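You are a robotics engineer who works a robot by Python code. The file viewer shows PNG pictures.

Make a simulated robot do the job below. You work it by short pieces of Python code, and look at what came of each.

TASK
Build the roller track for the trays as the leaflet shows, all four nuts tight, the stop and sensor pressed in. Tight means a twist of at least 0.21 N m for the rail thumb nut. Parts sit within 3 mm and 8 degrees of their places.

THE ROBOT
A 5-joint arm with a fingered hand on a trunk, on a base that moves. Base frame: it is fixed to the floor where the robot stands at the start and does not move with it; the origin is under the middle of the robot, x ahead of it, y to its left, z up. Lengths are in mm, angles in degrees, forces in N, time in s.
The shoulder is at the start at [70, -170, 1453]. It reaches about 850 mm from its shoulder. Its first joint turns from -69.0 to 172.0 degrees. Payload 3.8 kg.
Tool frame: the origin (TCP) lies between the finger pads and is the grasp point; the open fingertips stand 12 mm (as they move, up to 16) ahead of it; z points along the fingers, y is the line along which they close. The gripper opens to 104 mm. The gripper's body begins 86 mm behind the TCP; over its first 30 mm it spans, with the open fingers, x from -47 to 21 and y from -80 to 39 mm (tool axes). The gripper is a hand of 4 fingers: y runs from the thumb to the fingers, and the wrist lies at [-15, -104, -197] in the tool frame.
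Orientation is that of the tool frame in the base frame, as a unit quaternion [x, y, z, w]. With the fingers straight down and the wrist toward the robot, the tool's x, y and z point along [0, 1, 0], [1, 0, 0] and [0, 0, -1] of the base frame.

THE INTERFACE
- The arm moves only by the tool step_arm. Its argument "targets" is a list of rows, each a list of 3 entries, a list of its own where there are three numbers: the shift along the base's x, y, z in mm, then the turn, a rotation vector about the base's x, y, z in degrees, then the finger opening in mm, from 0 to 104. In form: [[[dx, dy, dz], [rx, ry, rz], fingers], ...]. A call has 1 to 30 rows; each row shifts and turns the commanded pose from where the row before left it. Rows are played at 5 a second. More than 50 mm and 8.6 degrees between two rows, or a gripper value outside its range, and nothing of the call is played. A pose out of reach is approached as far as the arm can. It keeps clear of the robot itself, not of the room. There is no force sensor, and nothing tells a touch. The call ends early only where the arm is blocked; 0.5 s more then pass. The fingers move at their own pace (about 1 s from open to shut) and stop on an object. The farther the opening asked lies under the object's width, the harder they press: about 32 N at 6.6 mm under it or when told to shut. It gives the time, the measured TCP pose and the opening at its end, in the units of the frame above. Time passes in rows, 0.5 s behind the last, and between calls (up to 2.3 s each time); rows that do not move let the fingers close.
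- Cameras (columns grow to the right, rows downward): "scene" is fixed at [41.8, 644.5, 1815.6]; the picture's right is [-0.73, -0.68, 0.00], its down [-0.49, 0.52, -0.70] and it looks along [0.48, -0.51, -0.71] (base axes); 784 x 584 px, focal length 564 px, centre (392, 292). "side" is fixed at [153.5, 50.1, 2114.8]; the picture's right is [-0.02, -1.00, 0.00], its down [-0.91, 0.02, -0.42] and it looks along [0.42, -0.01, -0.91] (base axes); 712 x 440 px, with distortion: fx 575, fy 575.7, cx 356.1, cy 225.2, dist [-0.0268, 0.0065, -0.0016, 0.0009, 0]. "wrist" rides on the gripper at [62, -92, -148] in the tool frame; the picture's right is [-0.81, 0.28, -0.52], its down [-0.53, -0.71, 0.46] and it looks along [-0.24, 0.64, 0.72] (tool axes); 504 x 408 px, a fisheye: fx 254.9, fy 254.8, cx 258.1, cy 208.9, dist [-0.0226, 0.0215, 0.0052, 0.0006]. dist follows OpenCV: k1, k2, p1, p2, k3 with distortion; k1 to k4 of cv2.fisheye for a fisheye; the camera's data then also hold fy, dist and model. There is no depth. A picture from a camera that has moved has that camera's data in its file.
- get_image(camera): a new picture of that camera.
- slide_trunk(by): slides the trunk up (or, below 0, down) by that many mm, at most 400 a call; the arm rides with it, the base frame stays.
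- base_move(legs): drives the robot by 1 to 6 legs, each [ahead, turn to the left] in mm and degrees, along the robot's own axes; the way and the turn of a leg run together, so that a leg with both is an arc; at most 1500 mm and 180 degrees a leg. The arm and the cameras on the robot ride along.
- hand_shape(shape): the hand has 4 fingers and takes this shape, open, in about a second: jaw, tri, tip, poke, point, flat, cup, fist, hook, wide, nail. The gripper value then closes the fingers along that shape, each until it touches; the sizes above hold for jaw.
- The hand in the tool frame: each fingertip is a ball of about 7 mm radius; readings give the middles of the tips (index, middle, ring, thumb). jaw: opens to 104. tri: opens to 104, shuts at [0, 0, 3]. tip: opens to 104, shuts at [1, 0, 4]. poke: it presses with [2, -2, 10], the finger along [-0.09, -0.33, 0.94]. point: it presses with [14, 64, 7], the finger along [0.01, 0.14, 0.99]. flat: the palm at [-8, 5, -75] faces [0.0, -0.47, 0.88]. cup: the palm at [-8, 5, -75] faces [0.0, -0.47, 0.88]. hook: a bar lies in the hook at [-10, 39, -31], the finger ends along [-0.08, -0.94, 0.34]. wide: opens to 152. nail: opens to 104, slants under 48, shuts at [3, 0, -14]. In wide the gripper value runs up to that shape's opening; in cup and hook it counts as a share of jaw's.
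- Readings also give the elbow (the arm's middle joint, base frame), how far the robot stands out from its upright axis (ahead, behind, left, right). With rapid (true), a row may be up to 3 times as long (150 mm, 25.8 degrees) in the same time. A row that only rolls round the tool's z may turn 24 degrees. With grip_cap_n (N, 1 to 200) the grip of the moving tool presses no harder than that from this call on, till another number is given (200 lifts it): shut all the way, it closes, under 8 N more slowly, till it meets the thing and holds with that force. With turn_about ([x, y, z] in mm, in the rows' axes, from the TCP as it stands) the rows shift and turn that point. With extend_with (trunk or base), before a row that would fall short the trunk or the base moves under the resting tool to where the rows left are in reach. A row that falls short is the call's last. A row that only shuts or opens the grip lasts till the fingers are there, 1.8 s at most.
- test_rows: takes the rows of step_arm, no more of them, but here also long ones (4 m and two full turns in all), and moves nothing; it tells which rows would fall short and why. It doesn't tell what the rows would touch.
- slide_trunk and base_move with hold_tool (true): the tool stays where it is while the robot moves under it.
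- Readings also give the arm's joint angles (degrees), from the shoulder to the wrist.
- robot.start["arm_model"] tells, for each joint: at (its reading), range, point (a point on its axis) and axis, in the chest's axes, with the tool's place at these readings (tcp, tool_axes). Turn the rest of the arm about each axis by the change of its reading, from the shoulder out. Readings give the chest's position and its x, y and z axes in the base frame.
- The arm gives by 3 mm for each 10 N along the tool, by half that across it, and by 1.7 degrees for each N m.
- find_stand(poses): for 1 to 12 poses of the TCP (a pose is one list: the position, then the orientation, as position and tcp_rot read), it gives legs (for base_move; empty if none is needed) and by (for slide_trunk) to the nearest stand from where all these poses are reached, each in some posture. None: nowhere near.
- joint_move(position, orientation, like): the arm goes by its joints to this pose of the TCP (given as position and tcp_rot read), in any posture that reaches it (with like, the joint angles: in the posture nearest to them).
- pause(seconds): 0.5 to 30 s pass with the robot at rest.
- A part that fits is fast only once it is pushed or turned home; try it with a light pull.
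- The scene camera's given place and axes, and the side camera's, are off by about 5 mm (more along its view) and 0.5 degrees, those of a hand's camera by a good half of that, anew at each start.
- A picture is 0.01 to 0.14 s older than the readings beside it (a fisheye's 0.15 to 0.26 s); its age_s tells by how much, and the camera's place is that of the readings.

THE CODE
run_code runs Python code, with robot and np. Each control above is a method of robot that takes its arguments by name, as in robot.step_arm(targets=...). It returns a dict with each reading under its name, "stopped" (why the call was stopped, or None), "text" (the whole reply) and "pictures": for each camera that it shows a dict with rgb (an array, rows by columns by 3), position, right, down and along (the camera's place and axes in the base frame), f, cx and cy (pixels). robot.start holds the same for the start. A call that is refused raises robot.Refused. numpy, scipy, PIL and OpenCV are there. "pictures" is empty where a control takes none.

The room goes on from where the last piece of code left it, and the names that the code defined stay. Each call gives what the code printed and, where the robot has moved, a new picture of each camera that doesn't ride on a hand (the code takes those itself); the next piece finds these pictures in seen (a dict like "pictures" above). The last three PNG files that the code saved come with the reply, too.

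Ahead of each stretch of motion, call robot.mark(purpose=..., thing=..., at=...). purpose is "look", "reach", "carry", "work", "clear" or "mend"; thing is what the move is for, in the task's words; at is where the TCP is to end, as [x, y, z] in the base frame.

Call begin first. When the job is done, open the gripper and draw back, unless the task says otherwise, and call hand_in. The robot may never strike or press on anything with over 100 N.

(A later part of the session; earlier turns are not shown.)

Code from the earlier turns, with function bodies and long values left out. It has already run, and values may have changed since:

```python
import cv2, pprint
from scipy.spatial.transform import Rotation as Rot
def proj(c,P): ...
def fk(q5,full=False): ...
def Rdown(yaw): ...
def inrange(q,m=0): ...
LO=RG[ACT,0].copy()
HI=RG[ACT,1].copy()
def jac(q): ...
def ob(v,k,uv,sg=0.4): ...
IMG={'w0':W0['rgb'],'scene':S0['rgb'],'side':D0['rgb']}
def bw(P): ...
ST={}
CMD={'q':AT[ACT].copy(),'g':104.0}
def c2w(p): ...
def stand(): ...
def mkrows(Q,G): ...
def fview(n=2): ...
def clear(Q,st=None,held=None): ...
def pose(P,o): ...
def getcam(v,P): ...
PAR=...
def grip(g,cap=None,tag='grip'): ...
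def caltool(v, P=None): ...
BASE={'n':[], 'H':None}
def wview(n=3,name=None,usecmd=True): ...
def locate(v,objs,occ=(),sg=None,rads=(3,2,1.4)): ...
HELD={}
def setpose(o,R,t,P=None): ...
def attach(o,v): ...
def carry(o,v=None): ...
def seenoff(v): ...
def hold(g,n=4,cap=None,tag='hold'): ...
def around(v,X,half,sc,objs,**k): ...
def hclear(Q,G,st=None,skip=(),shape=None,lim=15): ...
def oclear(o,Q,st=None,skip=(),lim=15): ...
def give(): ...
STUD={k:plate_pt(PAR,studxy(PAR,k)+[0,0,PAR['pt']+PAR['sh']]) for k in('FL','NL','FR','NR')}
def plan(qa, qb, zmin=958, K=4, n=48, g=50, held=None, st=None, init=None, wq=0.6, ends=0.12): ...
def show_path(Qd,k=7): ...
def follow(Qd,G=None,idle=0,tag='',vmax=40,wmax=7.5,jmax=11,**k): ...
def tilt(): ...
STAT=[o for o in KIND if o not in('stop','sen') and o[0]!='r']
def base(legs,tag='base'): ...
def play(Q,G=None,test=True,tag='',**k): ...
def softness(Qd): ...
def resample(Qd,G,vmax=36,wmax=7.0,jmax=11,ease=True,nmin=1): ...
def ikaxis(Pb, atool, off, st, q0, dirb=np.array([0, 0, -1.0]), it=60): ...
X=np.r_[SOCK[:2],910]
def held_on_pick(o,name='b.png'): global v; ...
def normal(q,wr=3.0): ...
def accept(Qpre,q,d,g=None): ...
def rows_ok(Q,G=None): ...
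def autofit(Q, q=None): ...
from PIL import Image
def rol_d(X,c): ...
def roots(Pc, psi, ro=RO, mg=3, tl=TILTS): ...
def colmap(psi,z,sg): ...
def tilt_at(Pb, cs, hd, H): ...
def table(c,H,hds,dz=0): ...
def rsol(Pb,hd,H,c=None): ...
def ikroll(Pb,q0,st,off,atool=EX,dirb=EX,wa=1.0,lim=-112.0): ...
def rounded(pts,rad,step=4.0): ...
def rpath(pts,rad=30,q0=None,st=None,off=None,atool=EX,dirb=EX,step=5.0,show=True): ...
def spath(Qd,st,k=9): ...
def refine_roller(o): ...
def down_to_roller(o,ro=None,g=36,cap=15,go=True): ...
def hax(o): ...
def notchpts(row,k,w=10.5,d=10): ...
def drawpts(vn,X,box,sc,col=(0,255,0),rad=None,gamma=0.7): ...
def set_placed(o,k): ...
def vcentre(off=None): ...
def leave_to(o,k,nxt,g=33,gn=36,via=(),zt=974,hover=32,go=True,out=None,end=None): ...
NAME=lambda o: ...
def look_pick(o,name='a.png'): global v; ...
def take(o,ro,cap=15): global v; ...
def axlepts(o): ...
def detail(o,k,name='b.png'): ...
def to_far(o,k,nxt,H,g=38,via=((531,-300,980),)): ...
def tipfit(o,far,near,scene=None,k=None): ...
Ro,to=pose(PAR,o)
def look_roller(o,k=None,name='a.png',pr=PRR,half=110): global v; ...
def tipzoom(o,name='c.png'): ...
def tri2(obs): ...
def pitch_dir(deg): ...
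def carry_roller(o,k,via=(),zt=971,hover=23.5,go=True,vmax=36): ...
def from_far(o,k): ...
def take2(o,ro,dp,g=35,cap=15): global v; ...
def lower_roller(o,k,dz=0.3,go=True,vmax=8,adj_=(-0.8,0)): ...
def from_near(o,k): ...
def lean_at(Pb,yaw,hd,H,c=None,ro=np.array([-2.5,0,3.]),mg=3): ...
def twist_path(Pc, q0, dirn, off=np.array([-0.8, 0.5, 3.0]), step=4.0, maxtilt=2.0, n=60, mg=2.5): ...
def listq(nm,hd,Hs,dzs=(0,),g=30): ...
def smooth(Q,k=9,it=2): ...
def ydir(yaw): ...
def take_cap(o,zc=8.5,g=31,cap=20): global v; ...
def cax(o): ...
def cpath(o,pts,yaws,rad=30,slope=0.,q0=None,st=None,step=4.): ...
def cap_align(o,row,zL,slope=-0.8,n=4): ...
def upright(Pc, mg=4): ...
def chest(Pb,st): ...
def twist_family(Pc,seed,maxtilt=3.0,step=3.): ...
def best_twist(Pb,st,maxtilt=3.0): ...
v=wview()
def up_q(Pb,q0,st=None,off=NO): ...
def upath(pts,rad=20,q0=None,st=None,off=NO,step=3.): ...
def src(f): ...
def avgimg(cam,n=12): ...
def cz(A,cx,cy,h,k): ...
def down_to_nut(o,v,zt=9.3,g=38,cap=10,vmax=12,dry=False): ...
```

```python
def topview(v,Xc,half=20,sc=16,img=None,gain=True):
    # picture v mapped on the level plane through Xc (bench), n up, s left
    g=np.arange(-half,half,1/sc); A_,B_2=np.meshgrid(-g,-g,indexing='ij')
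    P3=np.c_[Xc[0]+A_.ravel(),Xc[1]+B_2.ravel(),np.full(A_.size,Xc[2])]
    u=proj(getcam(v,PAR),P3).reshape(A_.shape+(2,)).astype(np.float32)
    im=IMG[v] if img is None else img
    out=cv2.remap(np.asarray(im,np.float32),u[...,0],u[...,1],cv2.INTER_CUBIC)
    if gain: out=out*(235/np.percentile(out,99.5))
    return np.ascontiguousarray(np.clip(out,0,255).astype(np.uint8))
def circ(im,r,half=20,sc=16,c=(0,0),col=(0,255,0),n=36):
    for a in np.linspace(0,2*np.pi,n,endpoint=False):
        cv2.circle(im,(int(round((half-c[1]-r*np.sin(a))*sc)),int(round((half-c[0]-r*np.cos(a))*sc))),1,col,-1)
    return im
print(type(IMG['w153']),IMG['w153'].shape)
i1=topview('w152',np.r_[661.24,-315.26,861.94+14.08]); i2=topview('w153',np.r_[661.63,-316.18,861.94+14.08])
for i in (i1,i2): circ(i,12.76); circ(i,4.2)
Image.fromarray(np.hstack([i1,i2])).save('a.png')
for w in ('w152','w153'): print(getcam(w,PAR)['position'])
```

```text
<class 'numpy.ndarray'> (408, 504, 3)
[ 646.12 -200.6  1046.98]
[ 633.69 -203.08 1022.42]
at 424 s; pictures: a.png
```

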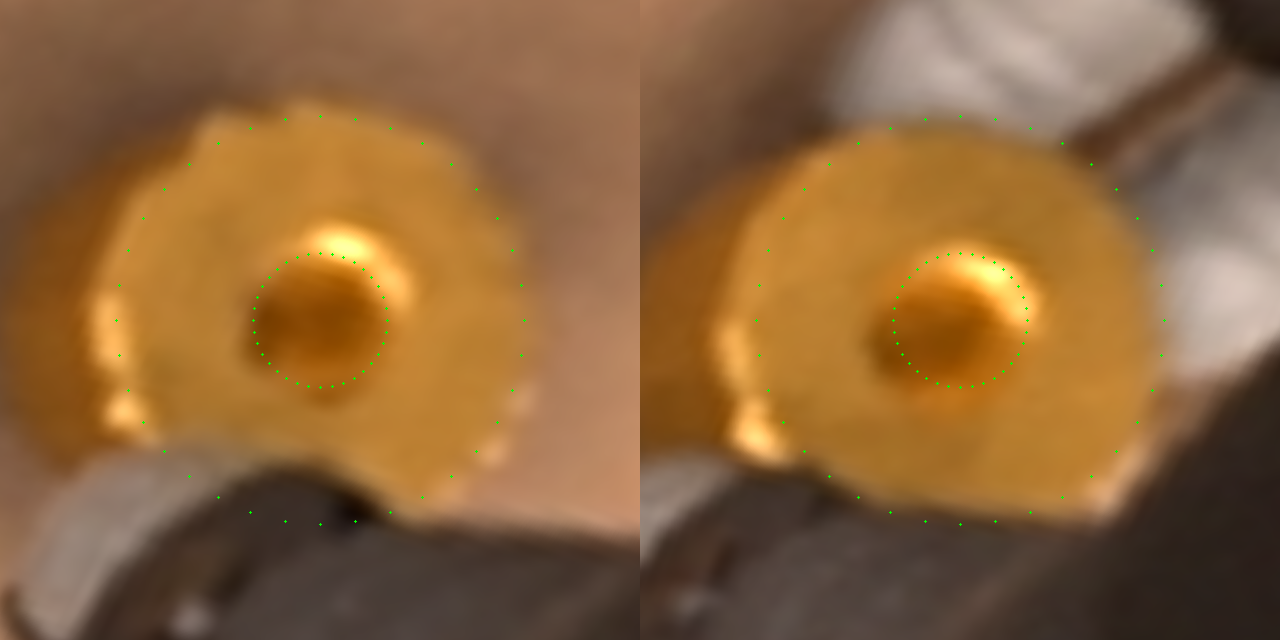

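```python
from scipy.spatial import ConvexHull
from scipy.optimize import least_squares
from scipy import ndimage as ndi
ND=dict(R=13.6,h=14.0,e=1.3)
def nut_sil(cam,Xb,Ra=np.eye(3),D_=None,n=72):
    D_=ND if D_ is None else D_; R_n,h_,e_=D_['R'],D_['h'],D_['e']
    a=np.linspace(0,2*np.pi,120,endpoint=False); b=np.linspace(0,np.pi/2,5)
    rz=np.vstack([np.c_[R_n-e_+e_*np.cos(b),h_-e_+e_*np.sin(b)],np.c_[R_n-e_+e_*np.cos(b),e_-e_*np.sin(b)]])
    P3=np.c_[(rz[:,:1]*np.cos(a)).ravel(),(rz[:,:1]*np.sin(a)).ravel(),np.repeat(rz[:,1],len(a))]@Ra.T+Xb
    u=proj(cam,P3); an=np.linspace(0,2*np.pi,n,endpoint=False); Nn=np.c_[np.cos(an),np.sin(an)]
    d=u@Nn.T; k=d.argmax(0)
    return u[k],Nn,d.max(0),P3[k]     # support points, normals, support values
def sil_pts(cam,Xb,Ra=np.eye(3),D_=None,step=1.5):
    u,Nn,_,P3=nut_sil(cam,Xb,Ra,D_,n=180); uu=np.vstack([u,u[:1]]); sl=np.r_[0,np.cumsum(np.linalg.norm(np.diff(uu,axis=0),axis=1))]
    ts=np.arange(0,sl[-1],step); pts=np.c_[np.interp(ts,sl,uu[:,0]),np.interp(ts,sl,uu[:,1])]
    t=np.roll(pts,-1,0)-np.roll(pts,1,0); nn=np.c_[t[:,1],-t[:,0]]; nn/=np.linalg.norm(nn,axis=1)[:,None]
    if ((pts-pts.mean(0))*nn).sum()<0: nn=-nn
    return pts,nn
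def brass(img):
    im=np.asarray(img,float); return (im[...,0]*0.5+im[...,1]*0.5-im[...,2]*1.3)
def sil_meas(img,pts,nn,rad=2.5):
    ts=np.arange(-rad-2,rad+2.01,0.25); im=np.asarray(img,float)
    U_=pts[:,None]+ts[None,:,None]*nn[:,None]; pr=np.stack([ndi.map_coordinates(im[...,c],[U_[...,1],U_[...,0]],order=3,mode='nearest') for c in range(3)],-1)
    g=np.gradient(ndi.gaussian_filter1d(pr,1.5,axis=1),axis=1)*4; m=np.linalg.norm(g,axis=2); ok=np.abs(ts)<=rad
    out=[]
    for i in range(len(pts)):
        j=np.argmax(np.where(ok,m[i],-1))
        if not(ok[j-1] and ok[j+1]) or m[i,j]<3: continue
        y0,y1,y2=m[i,j-1:j+2]; t=ts[j]+0.25*0.5*(y0-y2)/(y0-2*y1+y2)
        ci=pr[i,max(j-7,0)]; co=pr[i,min(j+7,len(ts)-1)]
        out.append(np.r_[pts[i]+t*nn[i],nn[i],ci,co,m[i,j]])
    return np.array(out).reshape(-1,11)
def showsil(v,Xb,M=None,Ra=np.eye(3),half=28,sc=12,img=None):
    cam=getcam(v,PAR); c=proj(cam,Xb+[0,0,7])[0].round().astype(int); im=np.asarray(IMG[v] if img is None else img,np.float32)
    Mx=np.array([[1/sc,0,c[0]-half],[0,1/sc,c[1]-half]]); o=cv2.warpAffine(im,Mx,(2*half*sc,2*half*sc),flags=cv2.INTER_CUBIC|cv2.WARP_INVERSE_MAP); o=np.ascontiguousarray(np.clip(o*235/np.percentile(o,99.7),0,255).astype(np.uint8))
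    for p_ in sil_pts(cam,Xb,Ra)[0]: cv2.circle(o,tuple(((p_-c+half)*sc).round().astype(int).tolist()),1,(0,255,0),-1)
    if M is not None:
        for p_ in M[:,:2]: cv2.circle(o,tuple(((p_-c+half)*sc).round().astype(int).tolist()),2,(255,0,255),-1)
    return o
zb=861.94
VS=[('w152','n4',np.r_[661.24,-315.26,zb]),('w153','n4',np.r_[660.7,-315.4,zb]),('w152','n3',np.r_[738.7,-210.1,zb]),('w153','n3',np.r_[738.7,-210.1,zb])]
ims=[]
for w,o,X0 in VS:
    M=sil_meas(IMG[w],*sil_pts(getcam(w,PAR),X0)); ims.append(showsil(w,X0,M))
Image.fromarray(np.vstack([np.hstack(ims[:2]),np.hstack(ims[2:])])).save('a.png')
```

```text
at 424 s; pictures: a.png
```

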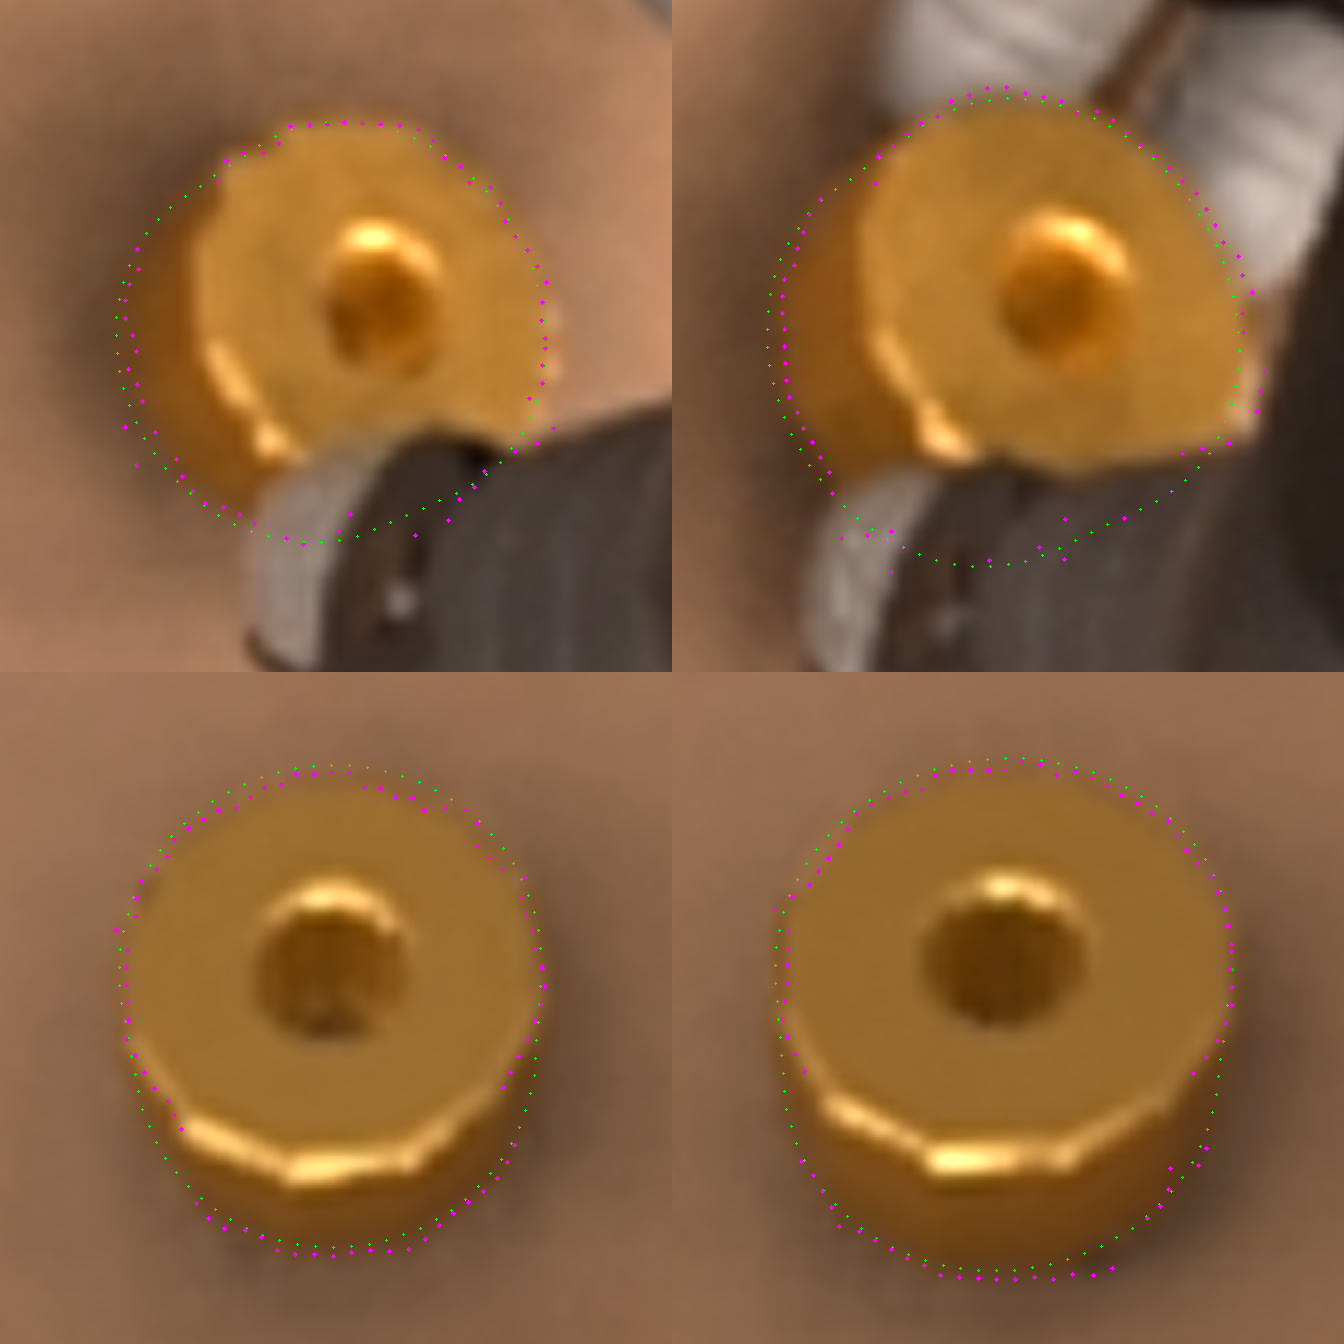

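```python
def isbr(c): return (c[...,2]/np.maximum(c[...,0],1)<0.46)&(c[...,0]>35)
def sil_res(cam,M,Xb,Ra=np.eye(3),D_=None):
    # distance of measured points outside the model's outline
    u,Nn,dmax,_=nut_sil(cam,Xb,Ra,D_,n=180); return (M[:,:2]@Nn.T-dmax).max(1)
def goodM(v,Xb,Ra=np.eye(3),rad=2.2,img=None):
    M=sil_meas(IMG[v] if img is None else img,*sil_pts(getcam(v,PAR),Xb,Ra),rad=rad)
    return M[isbr(M[:,4:7])&~isbr(M[:,7:10])]
Xs=[x[2].copy() for x in VS]
for it in range(3):
    Ms=[goodM(w,X0) for (w,o,_),X0 in zip(VS,Xs)]; cams=[getcam(w,PAR) for w,_,_ in VS]
    def f(p_):
        D_=dict(R=p_[0],h=p_[1],e=1.2); XX_=[np.r_[p_[2:4],zb],np.r_[p_[4:6],zb],np.r_[p_[6:8],zb],np.r_[p_[6:8],zb]]
        return np.concatenate([sil_res(c,M,x,D_=D_) for c,M,x in zip(cams,Ms,XX_)])
    r_=least_squares(f,np.r_[ND['R'],ND['h'],Xs[0][:2],Xs[1][:2],Xs[2][:2]],loss='soft_l1',f_scale=0.3,diff_step=None,x_scale=1.0)
    p_=r_.x; ND.update(R=p_[0],h=p_[1],e=1.2); Xs=[np.r_[p_[2:4],zb],np.r_[p_[4:6],zb],np.r_[p_[6:8],zb],np.r_[p_[6:8],zb]]
    print(p_.round(2),[len(m) for m in Ms],np.median(np.abs(r_.fun)).round(2))
p,R=caltool('w153'); print('centre in tool',R.T@(Xs[1]-p))
Image.fromarray(np.vstack([np.hstack([showsil(VS[i][0],Xs[i],Ms[i]) for i in (0,1)]),np.hstack([showsil(VS[i][0],Xs[i],Ms[i]) for i in (2,3)])])).save('a.png')
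```

```text
[  13.4    14.26  661.52 -315.46  661.13 -315.75  737.93 -210.14] [33, 30, 67, 70] 0.26
[  13.39   14.22  661.58 -315.61  661.2  -315.84  737.93 -210.15] [34, 32, 65, 72] 0.27
[  13.38   14.22  661.59 -315.55  661.24 -315.89  737.93 -210.15] [35, 32, 64, 71] 0.27
centre in tool [-0.22  2.25 13.08]
at 424 s; pictures: a.png
```

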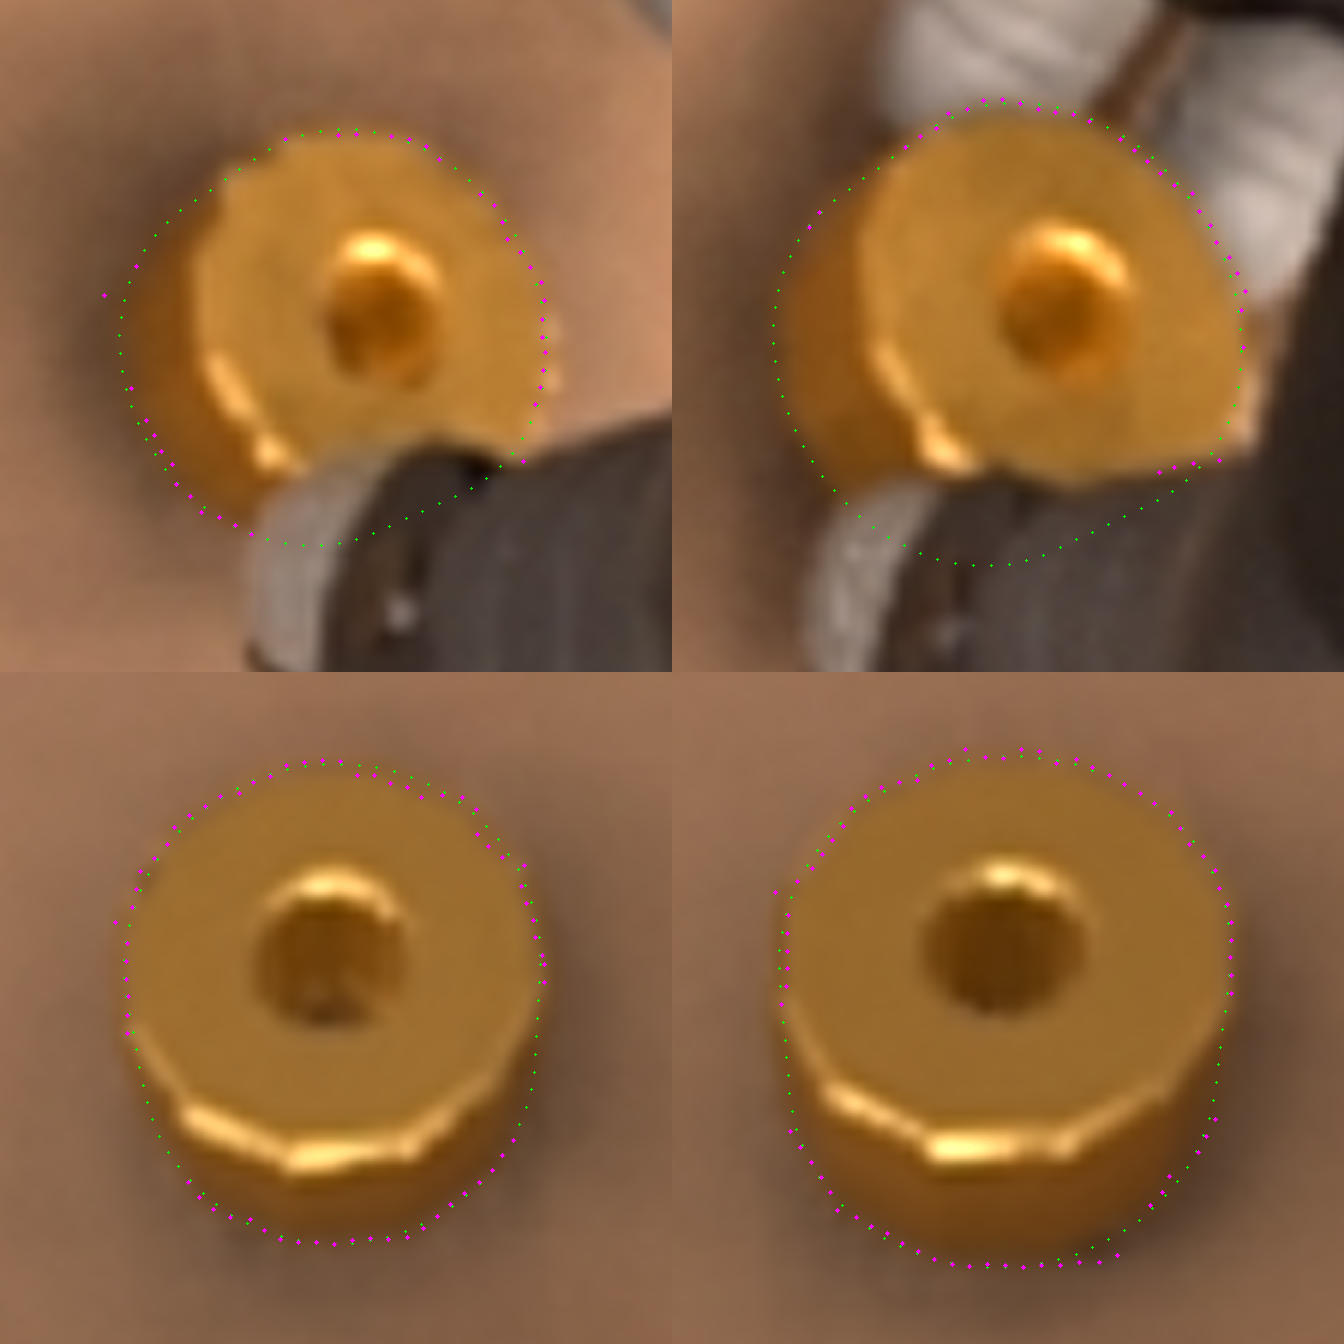

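```python
PAR['nutr']=13.1; PAR['nuth']=14.0
NO=np.array([-0.3,1.8,3.5])
p,R=caltool('w153'); setpose('n4',np.eye(3),p+R@np.array([-0.2,1.9,13.08])); attach('n4','w153')
setpose('n3',np.eye(3),np.r_[738.2,-210.15,zb])
st=stand()
for z in (954.4,948,943):
    F=best_twist(np.r_[STUD['NR'][:2],z],st,3.0); print(z); print(F[::2].round(1))
```

```text
held n4 origin in tool [-0.2   1.9  13.08] axis z in tool [  0.06   0.08 -57.3 ] x-axis angle 47.59
954.4
[[-58.6  76.4 107.9  -9.1  64.8  14.3   2.7]
 [-58.7  76.6 105.7  -3.1  60.   20.3   1.1]
 [-58.6  76.2 103.9   1.7  53.9  26.3   1.3]]
948
[[-38.1  45.3 119.9 -71.6  90.  -58.    3. ]
 [-40.3  47.5 119.8 -66.7  87.7 -52.    2.7]
 [-42.5  49.9 119.5 -61.6  85.6 -46.    2.5]
 [-44.6  52.4 119.  -56.5  83.6 -40.    2.4]
 [-46.6  55.  118.3 -51.3  81.7 -34.    2.3]
 [-48.5  57.7 117.4 -46.   79.7 -28.    2.3]
 [-50.2  60.3 116.4 -40.8  77.8 -22.    2.4]
 [-51.8  62.9 115.2 -35.5  75.6 -16.    2.5]
 [-53.2  65.3 113.8 -30.3  73.3 -10.    2.5]
 [-54.5  67.6 112.3 -24.8  70.8  -4.    2.4]
 [-55.5  69.5 110.6 -19.3  67.9   2.    2. ]
 [-56.2  70.9 108.6 -13.5  64.4   8.    1.3]
 [-56.6  71.7 106.6  -7.7  60.2  14.    0. ]
 [-56.8  71.7 104.7  -2.5  54.9  20.    1.9]]
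943
[[-40.4  47.2 118.7 -64.6  86.1 -50.2   2.9]
 [-42.5  49.5 118.4 -59.5  83.8 -44.2   2.7]
 [-44.5  51.8 117.8 -54.4  81.7 -38.2   2.5]
 [-46.4  54.3 117.1 -49.1  79.6 -32.2   2.3]
 [-48.2  56.8 116.2 -43.9  77.5 -26.2   2.2]
 [-49.8  59.2 115.1 -38.5  75.3 -20.2   2.1]
 [-51.3  61.6 113.8 -33.1  72.9 -14.2   1.9]
 [-52.6  63.8 112.4 -27.7  70.4  -8.2   1.7]
 [-53.7  65.7 110.7 -22.1  67.5  -2.2   1.3]
 [-54.6  67.2 108.9 -16.4  64.2   3.8   0.5]
 [-55.1  68.1 107.  -10.7  60.2   9.8   0.6]
 [-55.4  68.5 105.1  -5.3  55.3  15.8   2.4]]
at 424 s; pictures: none, as the robot has not moved
```

```python
import time
def leg_to(st,a,t):
    h=np.radians(st[2]); tt=np.radians(t)
    d=np.array([a*np.sinc(tt/np.pi),a*(1-np.cos(tt))/tt if abs(tt)>1e-9 else 0.]); c,s_=np.cos(h),np.sin(h)
    return np.array([st[0]+c*d[0]-s_*d[1],st[1]+s_*d[0]+c*d[1],st[2]+t,st[3]])
def fam_c(rad,ang,z,maxtilt=3.0):
    Pb=np.array([rad*np.cos(np.radians(ang)),rad*np.sin(np.radians(ang)),z]); return best_twist(Pb,np.zeros(4),maxtilt)
t0=time.time()
for z in (-530,-515,-500,-485):
    print('z',z)
    for rad in (490,505,520,535,550):
        row=[]
        for ang in (-62,-59,-56,-53,-50):
            F=fam_c(rad,ang,z,2.5); row.append('%4.0f..%4.0f(%3.0f)'%(F[0,5],F[-1,5],F[-1,5]-F[0,5]) if len(F) else '       -       ')
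        print(rad,' '.join(row))
    print(time.time()-t0)
```

```text
z -530
490 -121.. -79( 42) -126..-102( 24)  -44..  -5( 39)  -43.. -19( 24)  -42.. -24( 18)
505 -114.. -60( 54) -126..   9(135)  -58.. -10( 48)  -52.. -25( 27)  -46.. -28( 18)
520 -107.. -47( 60) -125..   4(129)  -75.. -18( 57)  -59.. -32( 27)  -51.. -33( 18)
535 -100.. -37( 63) -119..  -2(117) -131.. -26(105)  -66.. -36( 30)  -55.. -37( 18)
550  -85.. -25( 60) -115.. -10(105) -134.. -38( 96)  -75.. -42( 33)  -63.. -42( 21)
3.188352346420288
z -515
490 -114.. -66( 48) -120.. -60( 60)  -55..   8( 63)  -50.. -17( 33)  -44.. -26( 18)
505 -107.. -53( 54) -120.. -36( 84)  -75..   3( 78)  -59.. -23( 36)  -52.. -31( 21)
520  -95.. -47( 48) -118.. -22( 96) -120..  -3(117)  -67.. -31( 36)  -57.. -36( 21)
535  -80.. -44( 36) -110..  13(123) -125.. -14(111)  -78.. -42( 36)  -62.. -41( 21)
550  -68.. -38( 30) -103..   8(111) -126.. -45( 81)  -88.. -49( 39)  -68.. -44( 24)
5.929156064987183
z -500
490 -107.. -59( 48) -116.. -47( 69)    8..  26( 18)  -57..  -3( 54)  -50.. -26( 24)
505  -94.. -52( 42) -115.. -40( 75) -114..  21(135)  -68.. -17( 51)  -56.. -32( 24)
520  -80.. -50( 30) -110.. -35( 75) -115..  17(132)  -77.. -35( 42)  -62.. -38( 24)
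535  -66.. -45( 21)  -93.. -30( 63) -119..  10(129) -116.. -47( 69)  -67.. -43( 24)
550  -61.. -43( 18)  -52.. -25( 27) -121.. -64( 57) -120.. -54( 66)  -72.. -48( 24)
8.616940975189209
z -485
490  -95.. -56( 39) -111.. -45( 66) -108.. -27( 81)  -67..  23( 90)  -56.. -29( 27)
505  -79.. -52( 27) -108.. -42( 66) -109.. -25( 84)  -79..  17( 96)  -63.. -36( 27)
520  -68.. -50( 18)  -81.. -39( 42) -110.. -20( 90) -107.. -41( 66)  -67.. -43( 24)
535  -60.. -48( 12)  -56.. -38( 18)  -43.. -16( 27) -111.. -54( 57)  -76.. -49( 27)
550  -58.. -49(  9)  -50.. -35( 15)  -35.. -14( 21) -114.. -63( 51)  -81.. -54( 27)
10.9682297706604
at 424 s; pictures: none, as the robot has not moved
```

```python
def tw_q(Pc,yw,q,off=None,w=6.):
    off=NO if off is None else off; q=np.array(q,float)
    for it in range(12):
        p,R,Jp,Jr=jac(q); o_=R@off; Jo=Jp+np.cross(Jr.T,o_).T*np.pi/180; er=np.degrees(Rot.from_matrix(Rdown(yw)@R.T).as_rotvec())
        W_w=np.array([1,1,w]); J=np.vstack([20*Jo,W_w[:,None]*Jr]); e=np.r_[20*(Pc-p-o_),W_w*er]; d=np.linalg.solve(J.T@J+1e-3*np.eye(5),J.T@e); q=q+d*min(1,10/max(np.abs(d).max(),1e-9))
        if np.abs(d).max()<0.01: break
    return q
def tl_of(q): return np.degrees(np.arccos(min(1,-fk(q)[1][2,2])))
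def tw_line(Pc,y0,y1,q0,step=6.,off=None):
    n=int(np.ceil(abs(y1-y0)/step))+1; Q=[]; q=q0
    for yw in np.linspace(y0,y1,n): q=tw_q(Pc,yw,q,off); Q.append(q)
    return np.array(Q)
F=fam_c(515,-56,-500,3.0); QS=F[np.argmin(np.abs(F[:,5]-10)),:5]; print(F[::3].round(1))
def Pc_of(x): return np.array([x[0]*np.cos(np.radians(x[1])),x[0]*np.sin(np.radians(x[1])),x[2]])
from scipy.optimize import minimize
for (y0,y1) in ((10,-110),(10,-80),(15,-105),(0,-120)):
    def cost(x):
        Q=tw_line(Pc_of(x*[10,1,10]),y0,y1,QS,step=10.); return max(tl_of(q) for q in Q)+sum(0 if inrange(q,2) else 1 for q in Q)
    r_=minimize(cost,[51.5,-56,-50],method='Nelder-Mead',options=dict(xatol=0.05,fatol=0.01,initial_simplex=np.array([51.5,-56,-50])+np.vstack([np.zeros(3),np.eye(3)])))
    x=r_.x*[10,1,10]; Q=tw_line(Pc_of(x),y0,y1,QS,step=10.); print((y0,y1),x.round(1),round(r_.fun,2),np.array([tl_of(q) for q in Q]).round(1),Q[0].round(),Q[-1].round())
```

```text
[[ -12.1   32.9  106.8 -112.3  118.4 -116.4    0.2]
 [ -15.5   34.5  109.6 -107.2  113.  -107.4    0.6]
 [ -19.    36.2  112.  -101.6  107.9  -98.4    1. ]
 [ -22.5   38.2  114.   -95.7  103.2  -89.4    1.1]
 [ -26.1   40.4  115.5  -89.2   98.9  -80.4    0.8]
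 [ -29.7   43.1  116.6  -82.3   95.1  -71.4    0.4]
 [ -33.5   46.2  117.2  -74.9   91.9  -62.4    0. ]
 [ -37.4   49.8  117.3  -67.    89.3  -53.4    0.4]
 [ -41.2   54.   116.8  -58.6   87.3  -44.4    0.5]
 [ -44.8   58.5  115.7  -50.    85.6  -35.4    0.4]
 [ -48.    63.1  114.1  -41.6   83.7  -26.4    0.1]
 [ -50.7   67.4  112.2  -33.4   81.1  -17.4    0.7]
 [ -52.8   71.1  109.8  -25.2   77.8   -8.4    1.3]
 [ -54.3   73.9  107.1  -16.8   73.5    0.6    1.3]
 [ -55.1   75.3  104.    -8.1   67.6    9.6    0.2]
 [ -55.    75.1  101.2   -0.3   59.5   18.6    2.4]]
(10, -110) [ 520.4  -56.1 -501.4] 0.79 [0.8 0.7 0.8 0.3 0.4 0.8 0.8 0.5 0.  0.5 0.7 0.6 0.1] [-54.  74. 103.  -6.  66.] [ -14.   34.  108. -108.  114.]
(10, -80) [ 517.8  -55.9 -500.8] 0.73 [0.7 0.7 0.7 0.2 0.4 0.7 0.7 0.3 0.3 0.7] [-54.  74. 103.  -7.  66.] [-26.  41. 115. -89.  98.]
(15, -105) [ 517.6  -55.4 -495.5] 1.07 [1.1 0.8 1.1 0.5 0.4 0.9 1.1 0.8 0.2 0.4 0.9 1.1 0.8] [-55.  77. 103.  -4.  64.] [ -15.   35.  110. -107.  111.]
(0, -120) [ 521.8  -56.2 -504.4] 0.82 [0.2 0.2 0.1 0.5 0.8 0.7 0.4 0.1 0.6 0.8 0.7 0.2 0.8] [-53.  72. 105. -15.  72.] [ -10.   33.  104. -113.  120.]
at 424 s; pictures: none, as the robot has not moved
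```

```python
def maxtilt(x,y0=10,y1=-110): return max(tl_of(q) for q in tw_line(Pc_of(x),y0,y1,QS,step=10.))
for ang in (-56,-56.5,-57,-57.5):
    print(ang,[[round(maxtilt((r,ang,z)),1) for z in (-502.6,-508,-514)] for r in (512,520,528)])
def solve_leg(st,k,rad=520.,ang=-56.7):
    def f(x):
        c=chest(np.r_[STUD[k][:2],0],leg_to(st,*x)); return c[:2]-Pc_of((rad,ang,0))[:2]
    return least_squares(f,[-50,5.]).x
st=stand(); lg=solve_leg(st,'NR'); stA=leg_to(st,*lg); print(lg,stA)
for z in (954.4,943.):
    Q=tw_line(chest(np.r_[STUD['NR'][:2],z],stA),10,-110,QS,step=10)
    for g in (20,28,31): print(z,g,[hclear(q[None],g,stA,lim=6,skip=('n4','stNR')) for q in Q[3:9]])
    print(clear(Q,stA))
```

```text
-56 [[np.float64(1.4), np.float64(2.6), np.float64(4.4)], [np.float64(1.5), np.float64(3.4), np.float64(5.2)], [np.float64(2.4), np.float64(4.2), np.float64(6.0)]]
-56.5 [[np.float64(1.8), np.float64(1.5), np.float64(3.4)], [np.float64(1.3), np.float64(2.3), np.float64(4.2)], [np.float64(1.2), np.float64(3.2), np.float64(5.1)]]
-57 [[np.float64(2.9), np.float64(1.6), np.float64(2.5)], [np.float64(2.3), np.float64(1.2), np.float64(3.2)], [np.float64(1.6), np.float64(2.1), np.float64(4.1)]]
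-57.5 [[np.float64(4.1), np.float64(2.4), np.float64(1.4)], [np.float64(3.5), np.float64(1.9), np.float64(2.2)], [np.float64(2.8), np.float64(1.4), np.float64(3.1)]]
[-71.24   6.86] [  26.78    8.28   24.95 1457.  ]
954.4 20 [{}, {}, {}, {}, {}, {}]
954.4 28 [{}, {}, {}, {}, {}, {}]
954.4 31 [{}, {}, {}, {}, {}, {}]
{}
943.0 20 [{'stop': 4.2, 'y1': 3.6}, {'stop': 5.2, 'y1': 3.6}, {'y1': 2.8}, {'stop': 4.2, 'y1': 2.3}, {'stop': 4.2, 'y1': 2.2}, {'stop': 5.6, 'y1': 2.1}]
943.0 28 [{'stop': 2.2, 'y1': 6.0}, {'stop': 3.0, 'y1': 6.0}, {'stop': 4.6, 'y1': 4.6}, {'stop': 2.2, 'y1': 3.2}, {'stop': 2.5, 'y1': 2.4}, {'stop': 3.8, 'y1': 2.6}]
943.0 31 [{'stop': 1.2}, {'stop': 2.3}, {'stop': 3.8, 'y1': 5.5}, {'stop': 1.3, 'y1': 3.9}, {'stop': 1.6, 'y1': 2.8}, {'stop': 3.2, 'y1': 3.0}]
{}
at 424 s; pictures: none, as the robot has not moved
```

```python
PCN=Pc_of((520.4,-56.1,-501.4)); QN0=tw_q(PCN,10,QS); print(QN0.round(1),tl_of(QN0))
def cq(Pc,q0,off=None):
    q,ok=ikaxis(np.array(Pc,float),np.array([0,0,1.]),NO if off is None else off,np.zeros(4),q0); assert ok and inrange(q,1),q; return q
for dz in (0,5,10,15,20):
    q=tw_q(PCN+[0,0,dz],10,QN0); print(dz,q.round(1),round(tl_of(q),2))
qh=tw_q(PCN+[0,0,15],10,QN0)
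Q1=upath([vcentre(NO)+[0,0,30]],rad=0); print(Q1[-1].round(1))
Q2=plan(Q1[-1],qh,zmin=972,g=20,held='n4',ends=0.25); Qd=np.vstack([Q1,Q2[1:]]); show_path(Qd,12)
print(hclear(Qd[3:],20,skip=('n4',),lim=15),oclear('n4',Qd[3:],lim=20),clear(Qd),softness(Qd).min())
```

```text
[-54.3  74.3 102.6  -6.5  66.2] 0.8168628227618073
0 [-54.3  74.3 102.6  -6.5  66.2] 0.82
5 [-56.1  78.2 103.5  -7.2  70.2] 1.38
10 [-58.3  83.1 104.5  -8.5  75. ] 4.2
15 [-60.7  88.2 108.1 -15.8  77.8] 8.26
20 [-58.   83.5 113.1 -26.   70.3] 11.35
[  1.5  34.5  75.2 -62.7  70.3]
[[659, -315, 874], [659, -316, 889], [660, -316, 904], [649, -315, 944], [634, -312, 977], [616, -306, 997], [593, -300, 1001], [574, -298, 997], [556, -296, 990], [539, -293, 985], [523, -288, 981], [502, -286, 974]]
{'stop': 14.3, 'y2': 12.7, 'bench': 10.3} {'stop': 12.8, 'bench': 8.4} {'bench': 36} 0.6538137020525755
at 424 s; pictures: none, as the robot has not moved
```

```python
c0=vcentre(NO)
Q1=upath([c0+[0,0,30]],rad=0)
qm=Qd[np.argmax([c2w(fk(q)[0])[2]>985 for q in Qd])]; k=int(np.argmax([c2w(fk(q)[0])[2]>985 for q in Qd])); Qa=Qd[:k+1]
print(qm.round(1),[ (oclear('n4',qm[None],leg_to(st,lg[0]*t,lg[1]*t),lim=40),hclear(qm[None],20,leg_to(st,lg[0]*t,lg[1]*t),skip=('n4',),lim=40)) for t in (0,0.5,1)])
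lg=solve_leg(stand(),'NR',520.4,-56.1); print(lg)
robot.mark(purpose='carry',thing='rail thumb nut',at=[float(a) for a in bw(np.r_[STUD['NR'][:2],958.])])
follow(Qa,tag='lift n4'); print(ST['opening'] if 'opening' in ST else None)
base([[float(lg[0]),float(lg[1])]])
print(stand(),chest(np.r_[STUD['NR'][:2],0],stand()),PCN)
```

```text
[-18.6  48.2 102.4 -60.3  73.2] [({}, {}), ({'stFR': 32.8, 'y2': 38.5}, {'stFR': 29.9, 'y2': 38.8}), ({'stFR': 26.8, 'y2': 38.2}, {'stop': 36.4, 'stFR': 28.0, 'y2': 38.8})]
[-71.39   6.25]
t 426.2 stand [  93.    34.4   18.1 1457. ] tcp [ 628.8 -308.9  987.4] yaw -29.8 grip 19.3 | r-c [1.8 1.2 0.9] dq [ 0.5 -0.6 -0.8  0.6 -0.1] flex -0.1
None
sync [-0.9  0.1  0.2] off sheet [-0.7  0.6  0.2]
t 427.8 stand [  28.3    9.7   24.3 1457. ] tcp [ 595.9 -273.9  985.9] yaw -23.7 grip 19.8 | r-c [ 0.6  1.  -0.8] dq [ 0.5 -0.6 -0.7  0.5 -0.1] flex -1.1
[  28.25    9.69   24.28 1457.  ] [  288.64  -431.93 -1457.  ] [ 290.25 -431.94 -501.4 ]
at 428 s; pictures: scene, side
```

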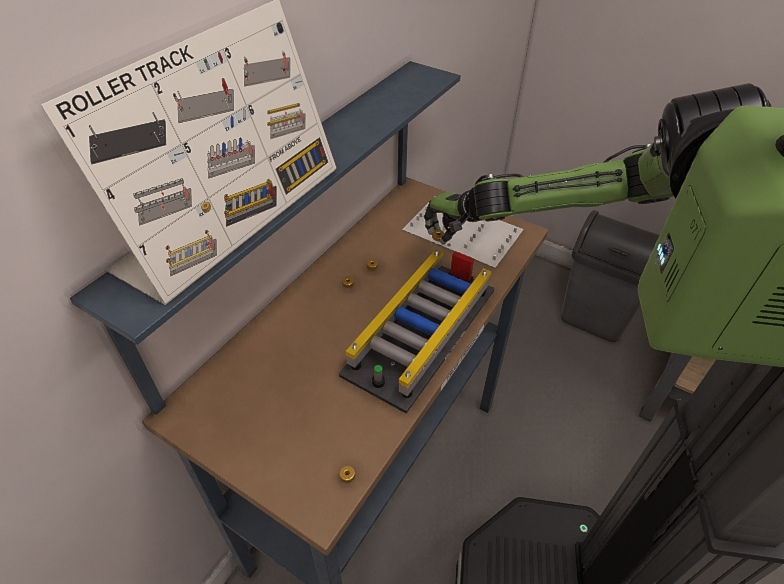

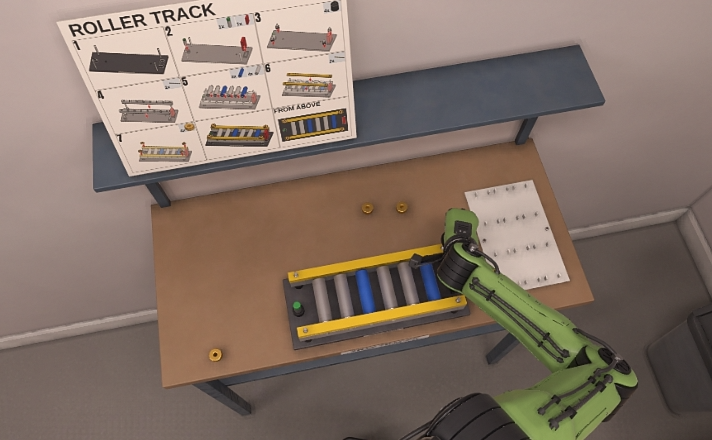

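```python
def hover_q(k,zfoot,yw=10.,st=None,corr=np.zeros(3),q0=None,hz=9.6):
    st=stand() if st is None else st
    return tw_q(chest(np.r_[STUD[k][:2],zfoot+hz]-corr,st),yw,QN0 if q0 is None else q0)
qh=hover_q('NR',949.5,corr=np.array([1,1,0.])); print(qh.round(1),tl_of(qh))
Qd=plan(CMD['q'],qh,zmin=975,g=20,held='n4',ends=0.25); show_path(Qd,14)
print(hclear(Qd,20,skip=('n4',),lim=20),oclear('n4',Qd,lim=20),clear(Qd),softness(Qd).min()); print([round(tl_of(q),1) for q in Qd[::4]])
```

```text
[-56.4  78.1 103.3  -7.1  70.1] 1.6528248477058787
[[596, -275, 986], [589, -274, 988], [579, -272, 989], [571, -271, 989], [561, -268, 991], [552, -266, 993], [547, -263, 994], [540, -259, 996], [534, -257, 995], [525, -254, 993], [513, -254, 987], [502, -256, 981], [486, -260, 972], [466, -267, 963]]
{'stop': 15.9, 'stNR': 11.6, 'y1': 17.9} {'stop': 17.0, 'stNR': 8.9, 'y1': 15.7} {} 0.7102331801397399
[np.float64(10.1), np.float64(10.6), np.float64(10.7), np.float64(10.4), np.float64(9.9), np.float64(9.1), np.float64(8.1), np.float64(6.8), np.float64(5.2), np.float64(3.6), np.float64(1.9), np.float64(0.8)]
at 428 s; pictures: none, as the robot has not moved
```

```python
follow(Qd,idle=2,tag='over NR')
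def nutfit(v,X0,Ra=np.eye(3),prior=(1.5,1.5,0.3),rads=(2.5,2.0,1.6),good=None):
    X_n=np.array(X0,float); cam=getcam(v,PAR)
    for rad in rads:
        M=(goodM if good is None else good)(v,X_n,Ra,rad)
        r_=least_squares(lambda x: np.r_[sil_res(cam,M,x,Ra)/0.5,(x-X0)/np.array(prior)],X_n,loss='soft_l1',diff_step=1e-5); X_n=r_.x
    return X_n,M
v=wview(); fview(); carry('n4'); locate(v,STAT,occ=('n4',)); carry('n4',v); Ro,to=pose(PAR,'n4')
Xn,M=nutfit(v,to,Ro); print('foot - stud',(to-STUD['NR']).round(2),(Xn-STUD['NR']).round(2),len(M))
X=np.r_[STUD['NR'][:2],to[2]]; ob=['n4','stNR']
Image.fromarray(np.vstack([np.hstack([showsil(v,Xn,M,Ro,half=30,sc=8),around(v,X,40,6,ob)]),np.hstack([around('scene_now',X,24,10,ob),around('side_now',X,20,12,ob)])])).save('a.png')
```

```text
TEST: would fall short: row 6 (row 6: the arm can't take that pose from this posture; short by 11.0 mm and 7.0 degrees; no clear posture reaches the last pose from here; it does with the tool turned by [15.0, 0.0, 0.0] degrees about the base axes; with extend_with the robot looks for a place from which the rows are in reach)
fingertip
Traceback (most recent call last):
  File "code284", line 1, in <module>
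    follow(Qd,idle=2,tag='over NR')
    ~~~~~~^^^^^^^^^^^^^^^^^^^^^^^^^
RuntimeError: short
at 428 s; pictures: scene, side
```

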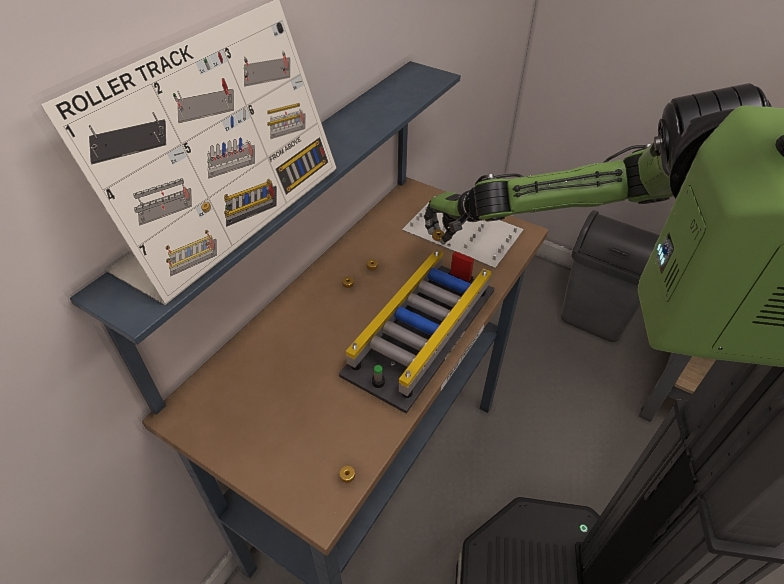

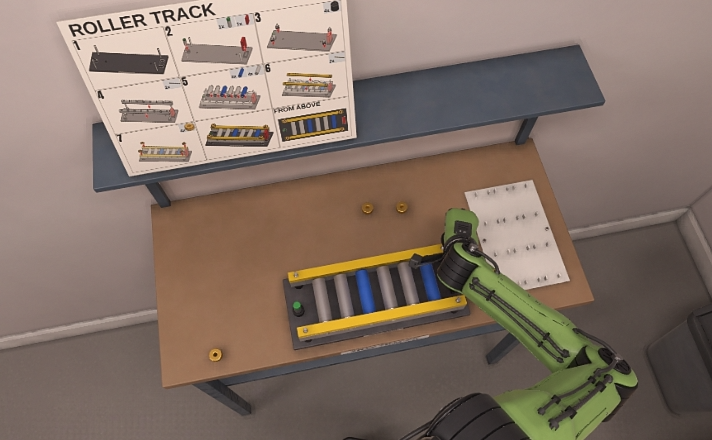

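```python
Q,G=resample(Qd,np.full(len(Qd),0.)); print(Q.round(1)); print(LO,HI); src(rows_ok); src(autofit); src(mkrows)
print(robot.start['arm_model'])
```

```text
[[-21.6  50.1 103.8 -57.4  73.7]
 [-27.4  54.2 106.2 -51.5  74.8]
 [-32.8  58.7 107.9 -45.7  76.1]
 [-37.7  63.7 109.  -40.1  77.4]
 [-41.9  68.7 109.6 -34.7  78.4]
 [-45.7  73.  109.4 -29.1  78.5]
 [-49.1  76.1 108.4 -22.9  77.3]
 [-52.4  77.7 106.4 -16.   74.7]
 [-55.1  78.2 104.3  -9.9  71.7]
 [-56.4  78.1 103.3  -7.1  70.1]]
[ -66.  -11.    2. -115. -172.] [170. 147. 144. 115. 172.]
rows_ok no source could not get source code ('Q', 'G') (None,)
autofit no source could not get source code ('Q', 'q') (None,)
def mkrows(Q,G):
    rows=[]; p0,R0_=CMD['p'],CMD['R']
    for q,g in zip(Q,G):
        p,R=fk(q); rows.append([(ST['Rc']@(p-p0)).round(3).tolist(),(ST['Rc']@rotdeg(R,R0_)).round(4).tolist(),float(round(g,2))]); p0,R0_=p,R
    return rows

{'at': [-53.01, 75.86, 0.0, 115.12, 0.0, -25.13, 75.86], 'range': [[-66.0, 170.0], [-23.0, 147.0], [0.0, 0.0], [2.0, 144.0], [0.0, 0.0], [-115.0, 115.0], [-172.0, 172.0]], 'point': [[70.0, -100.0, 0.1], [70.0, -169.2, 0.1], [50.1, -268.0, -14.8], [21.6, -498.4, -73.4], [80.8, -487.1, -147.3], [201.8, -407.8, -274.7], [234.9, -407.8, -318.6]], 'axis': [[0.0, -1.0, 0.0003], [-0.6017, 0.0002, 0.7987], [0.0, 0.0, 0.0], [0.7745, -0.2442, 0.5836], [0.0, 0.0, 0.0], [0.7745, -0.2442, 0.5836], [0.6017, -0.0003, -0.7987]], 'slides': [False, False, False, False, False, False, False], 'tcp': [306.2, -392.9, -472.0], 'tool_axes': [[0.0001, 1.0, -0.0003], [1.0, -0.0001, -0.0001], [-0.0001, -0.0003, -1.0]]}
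at 428 s; pictures: none, as the robot has not moved
```

```python
print(rows_ok(Q,np.zeros(len(Q))))
for n in range(3,len(Q)+1):
    r=robot.test_rows(targets=mkrows(Q[:n],np.zeros(n))); print(n,r['text'][:200])
```

```text
would fall short: row 6 (row 6: the arm can't take that pose from this posture; short by 11.0 mm and 7.0 degrees; no clear posture reaches the last pose from here; it does with the tool turned by [15.0, 0.0, 0.0] degrees about the base axes; with extend_with the robot looks for a place from which the rows are in reach)
3 every row is in reach
fingertips at the last pose, as now bent (base frame): [[617.0, -151.0, 989.0], [618.0, -169.0, 990.0], [587.0, -185.0, 1056.0], [583.0, -162.0, 984.0]]
4 every row is in reach
fingertips at the last pose, as now bent (base frame): [[604.0, -148.0, 991.0], [607.0, -165.0, 992.0], [580.0, -184.0, 1059.0], [571.0, -162.0, 987.0]]
5 every row is in reach
fingertips at the last pose, as now bent (base frame): [[592.0, -143.0, 993.0], [597.0, -160.0, 994.0], [574.0, -181.0, 1062.0], [561.0, -161.0, 990.0]]
6 would fall short: row 6 (row 6: the arm can't take that pose from this posture; short by 11.0 mm and 7.0 degrees; no clear posture reaches the last pose from here; it does with the tool turned by [14.
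7 would fall short: row 6 (row 6: the arm can't take that pose from this posture; short by 11.0 mm and 7.0 degrees; no clear posture reaches the last pose from here; it does with the base -200.0 mm ahea
8 would fall short: row 6 (row 6: the arm can't take that pose from this posture; short by 11.0 mm and 7.0 degrees; no clear posture reaches the last pose from here; with extend_with the robot looks for
9 would fall short: row 6 (row 6: the arm can't take that pose from this posture; short by 11.0 mm and 7.0 degrees; no clear posture reaches the last pose from here; it does with the tool turned by [-11
10 would fall short: row 6 (row 6: the arm can't take that pose from this posture; short by 11.0 mm and 7.0 degrees; no clear posture reaches the last pose from here; it does with the tool turned by [15.
at 428 s; pictures: scene, side
```

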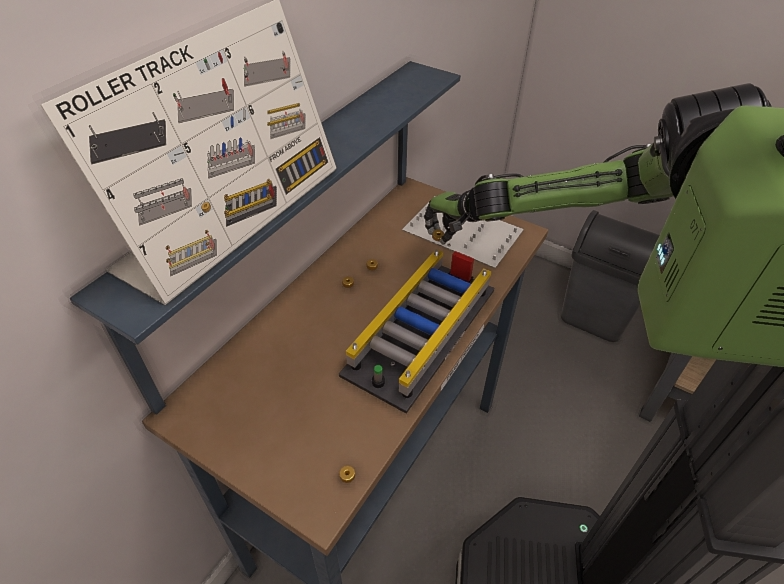

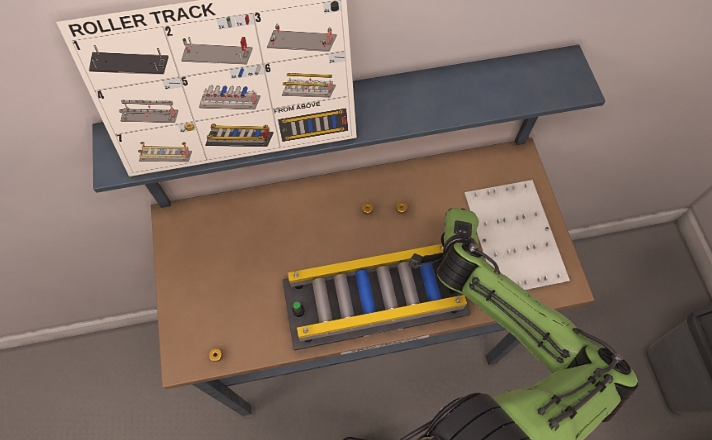

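```python
def band(Qpre,q,rng=4,stp=0.25):
    n=normal(q); u=n[:3]/np.linalg.norm(n[:3]); ds=np.arange(-rng,rng+0.01,stp); ok=np.array([accept(Qpre,q,u*d,0) for d in ds])
    return ''.join('#' if a else '.' for a in ok),(ds[ok].mean() if ok.any() else None),n.round(2)
for i in (1,3,4,5):
    print(i,Q[i].round(),band(Q[:i],Q[i]))
print(BASE,ST['Rc'],ST['pc'],CMD['q'],ST['q'] if 'q' in ST else None)
```

```text
1 [-27.  54. 106. -51.  75.] ('#################################', np.float64(0.0), array([ 0.17, -0.12,  0.13,  0.67,  0.7 ,  0.11]))
3 [-38.  64. 109. -40.  77.] ('.################################', np.float64(0.125), array([-0.37, -0.01,  0.08, -0.32, -0.87,  0.04]))
4 [-42.  69. 110. -35.  78.] ('..............###################', np.float64(1.75), array([-0.46, -0.08,  0.23, -0.12, -0.84,  0.09]))
5 [-46.  73. 109. -29.  79.] ('...................##############', np.float64(2.375), array([-0.51, -0.13,  0.39,  0.02, -0.75,  0.1 ]))
{'n': [(26.0, 14.7, np.float64(34.82632960414824))], 'H': None, 'fix': False, 'prior': None, 'off': array([ 0. ,  0. , -0.6])} [[ 0.82 -0.57  0.  ]
 [ 0.57  0.82  0.  ]
 [ 0.    0.    1.  ]] [  26.    14.7 1457. ] [-18.64  48.24 102.39 -60.29  73.24] [-18.1  47.6 101.7 -59.8  73.1]
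at 428 s; pictures: scene, side
```

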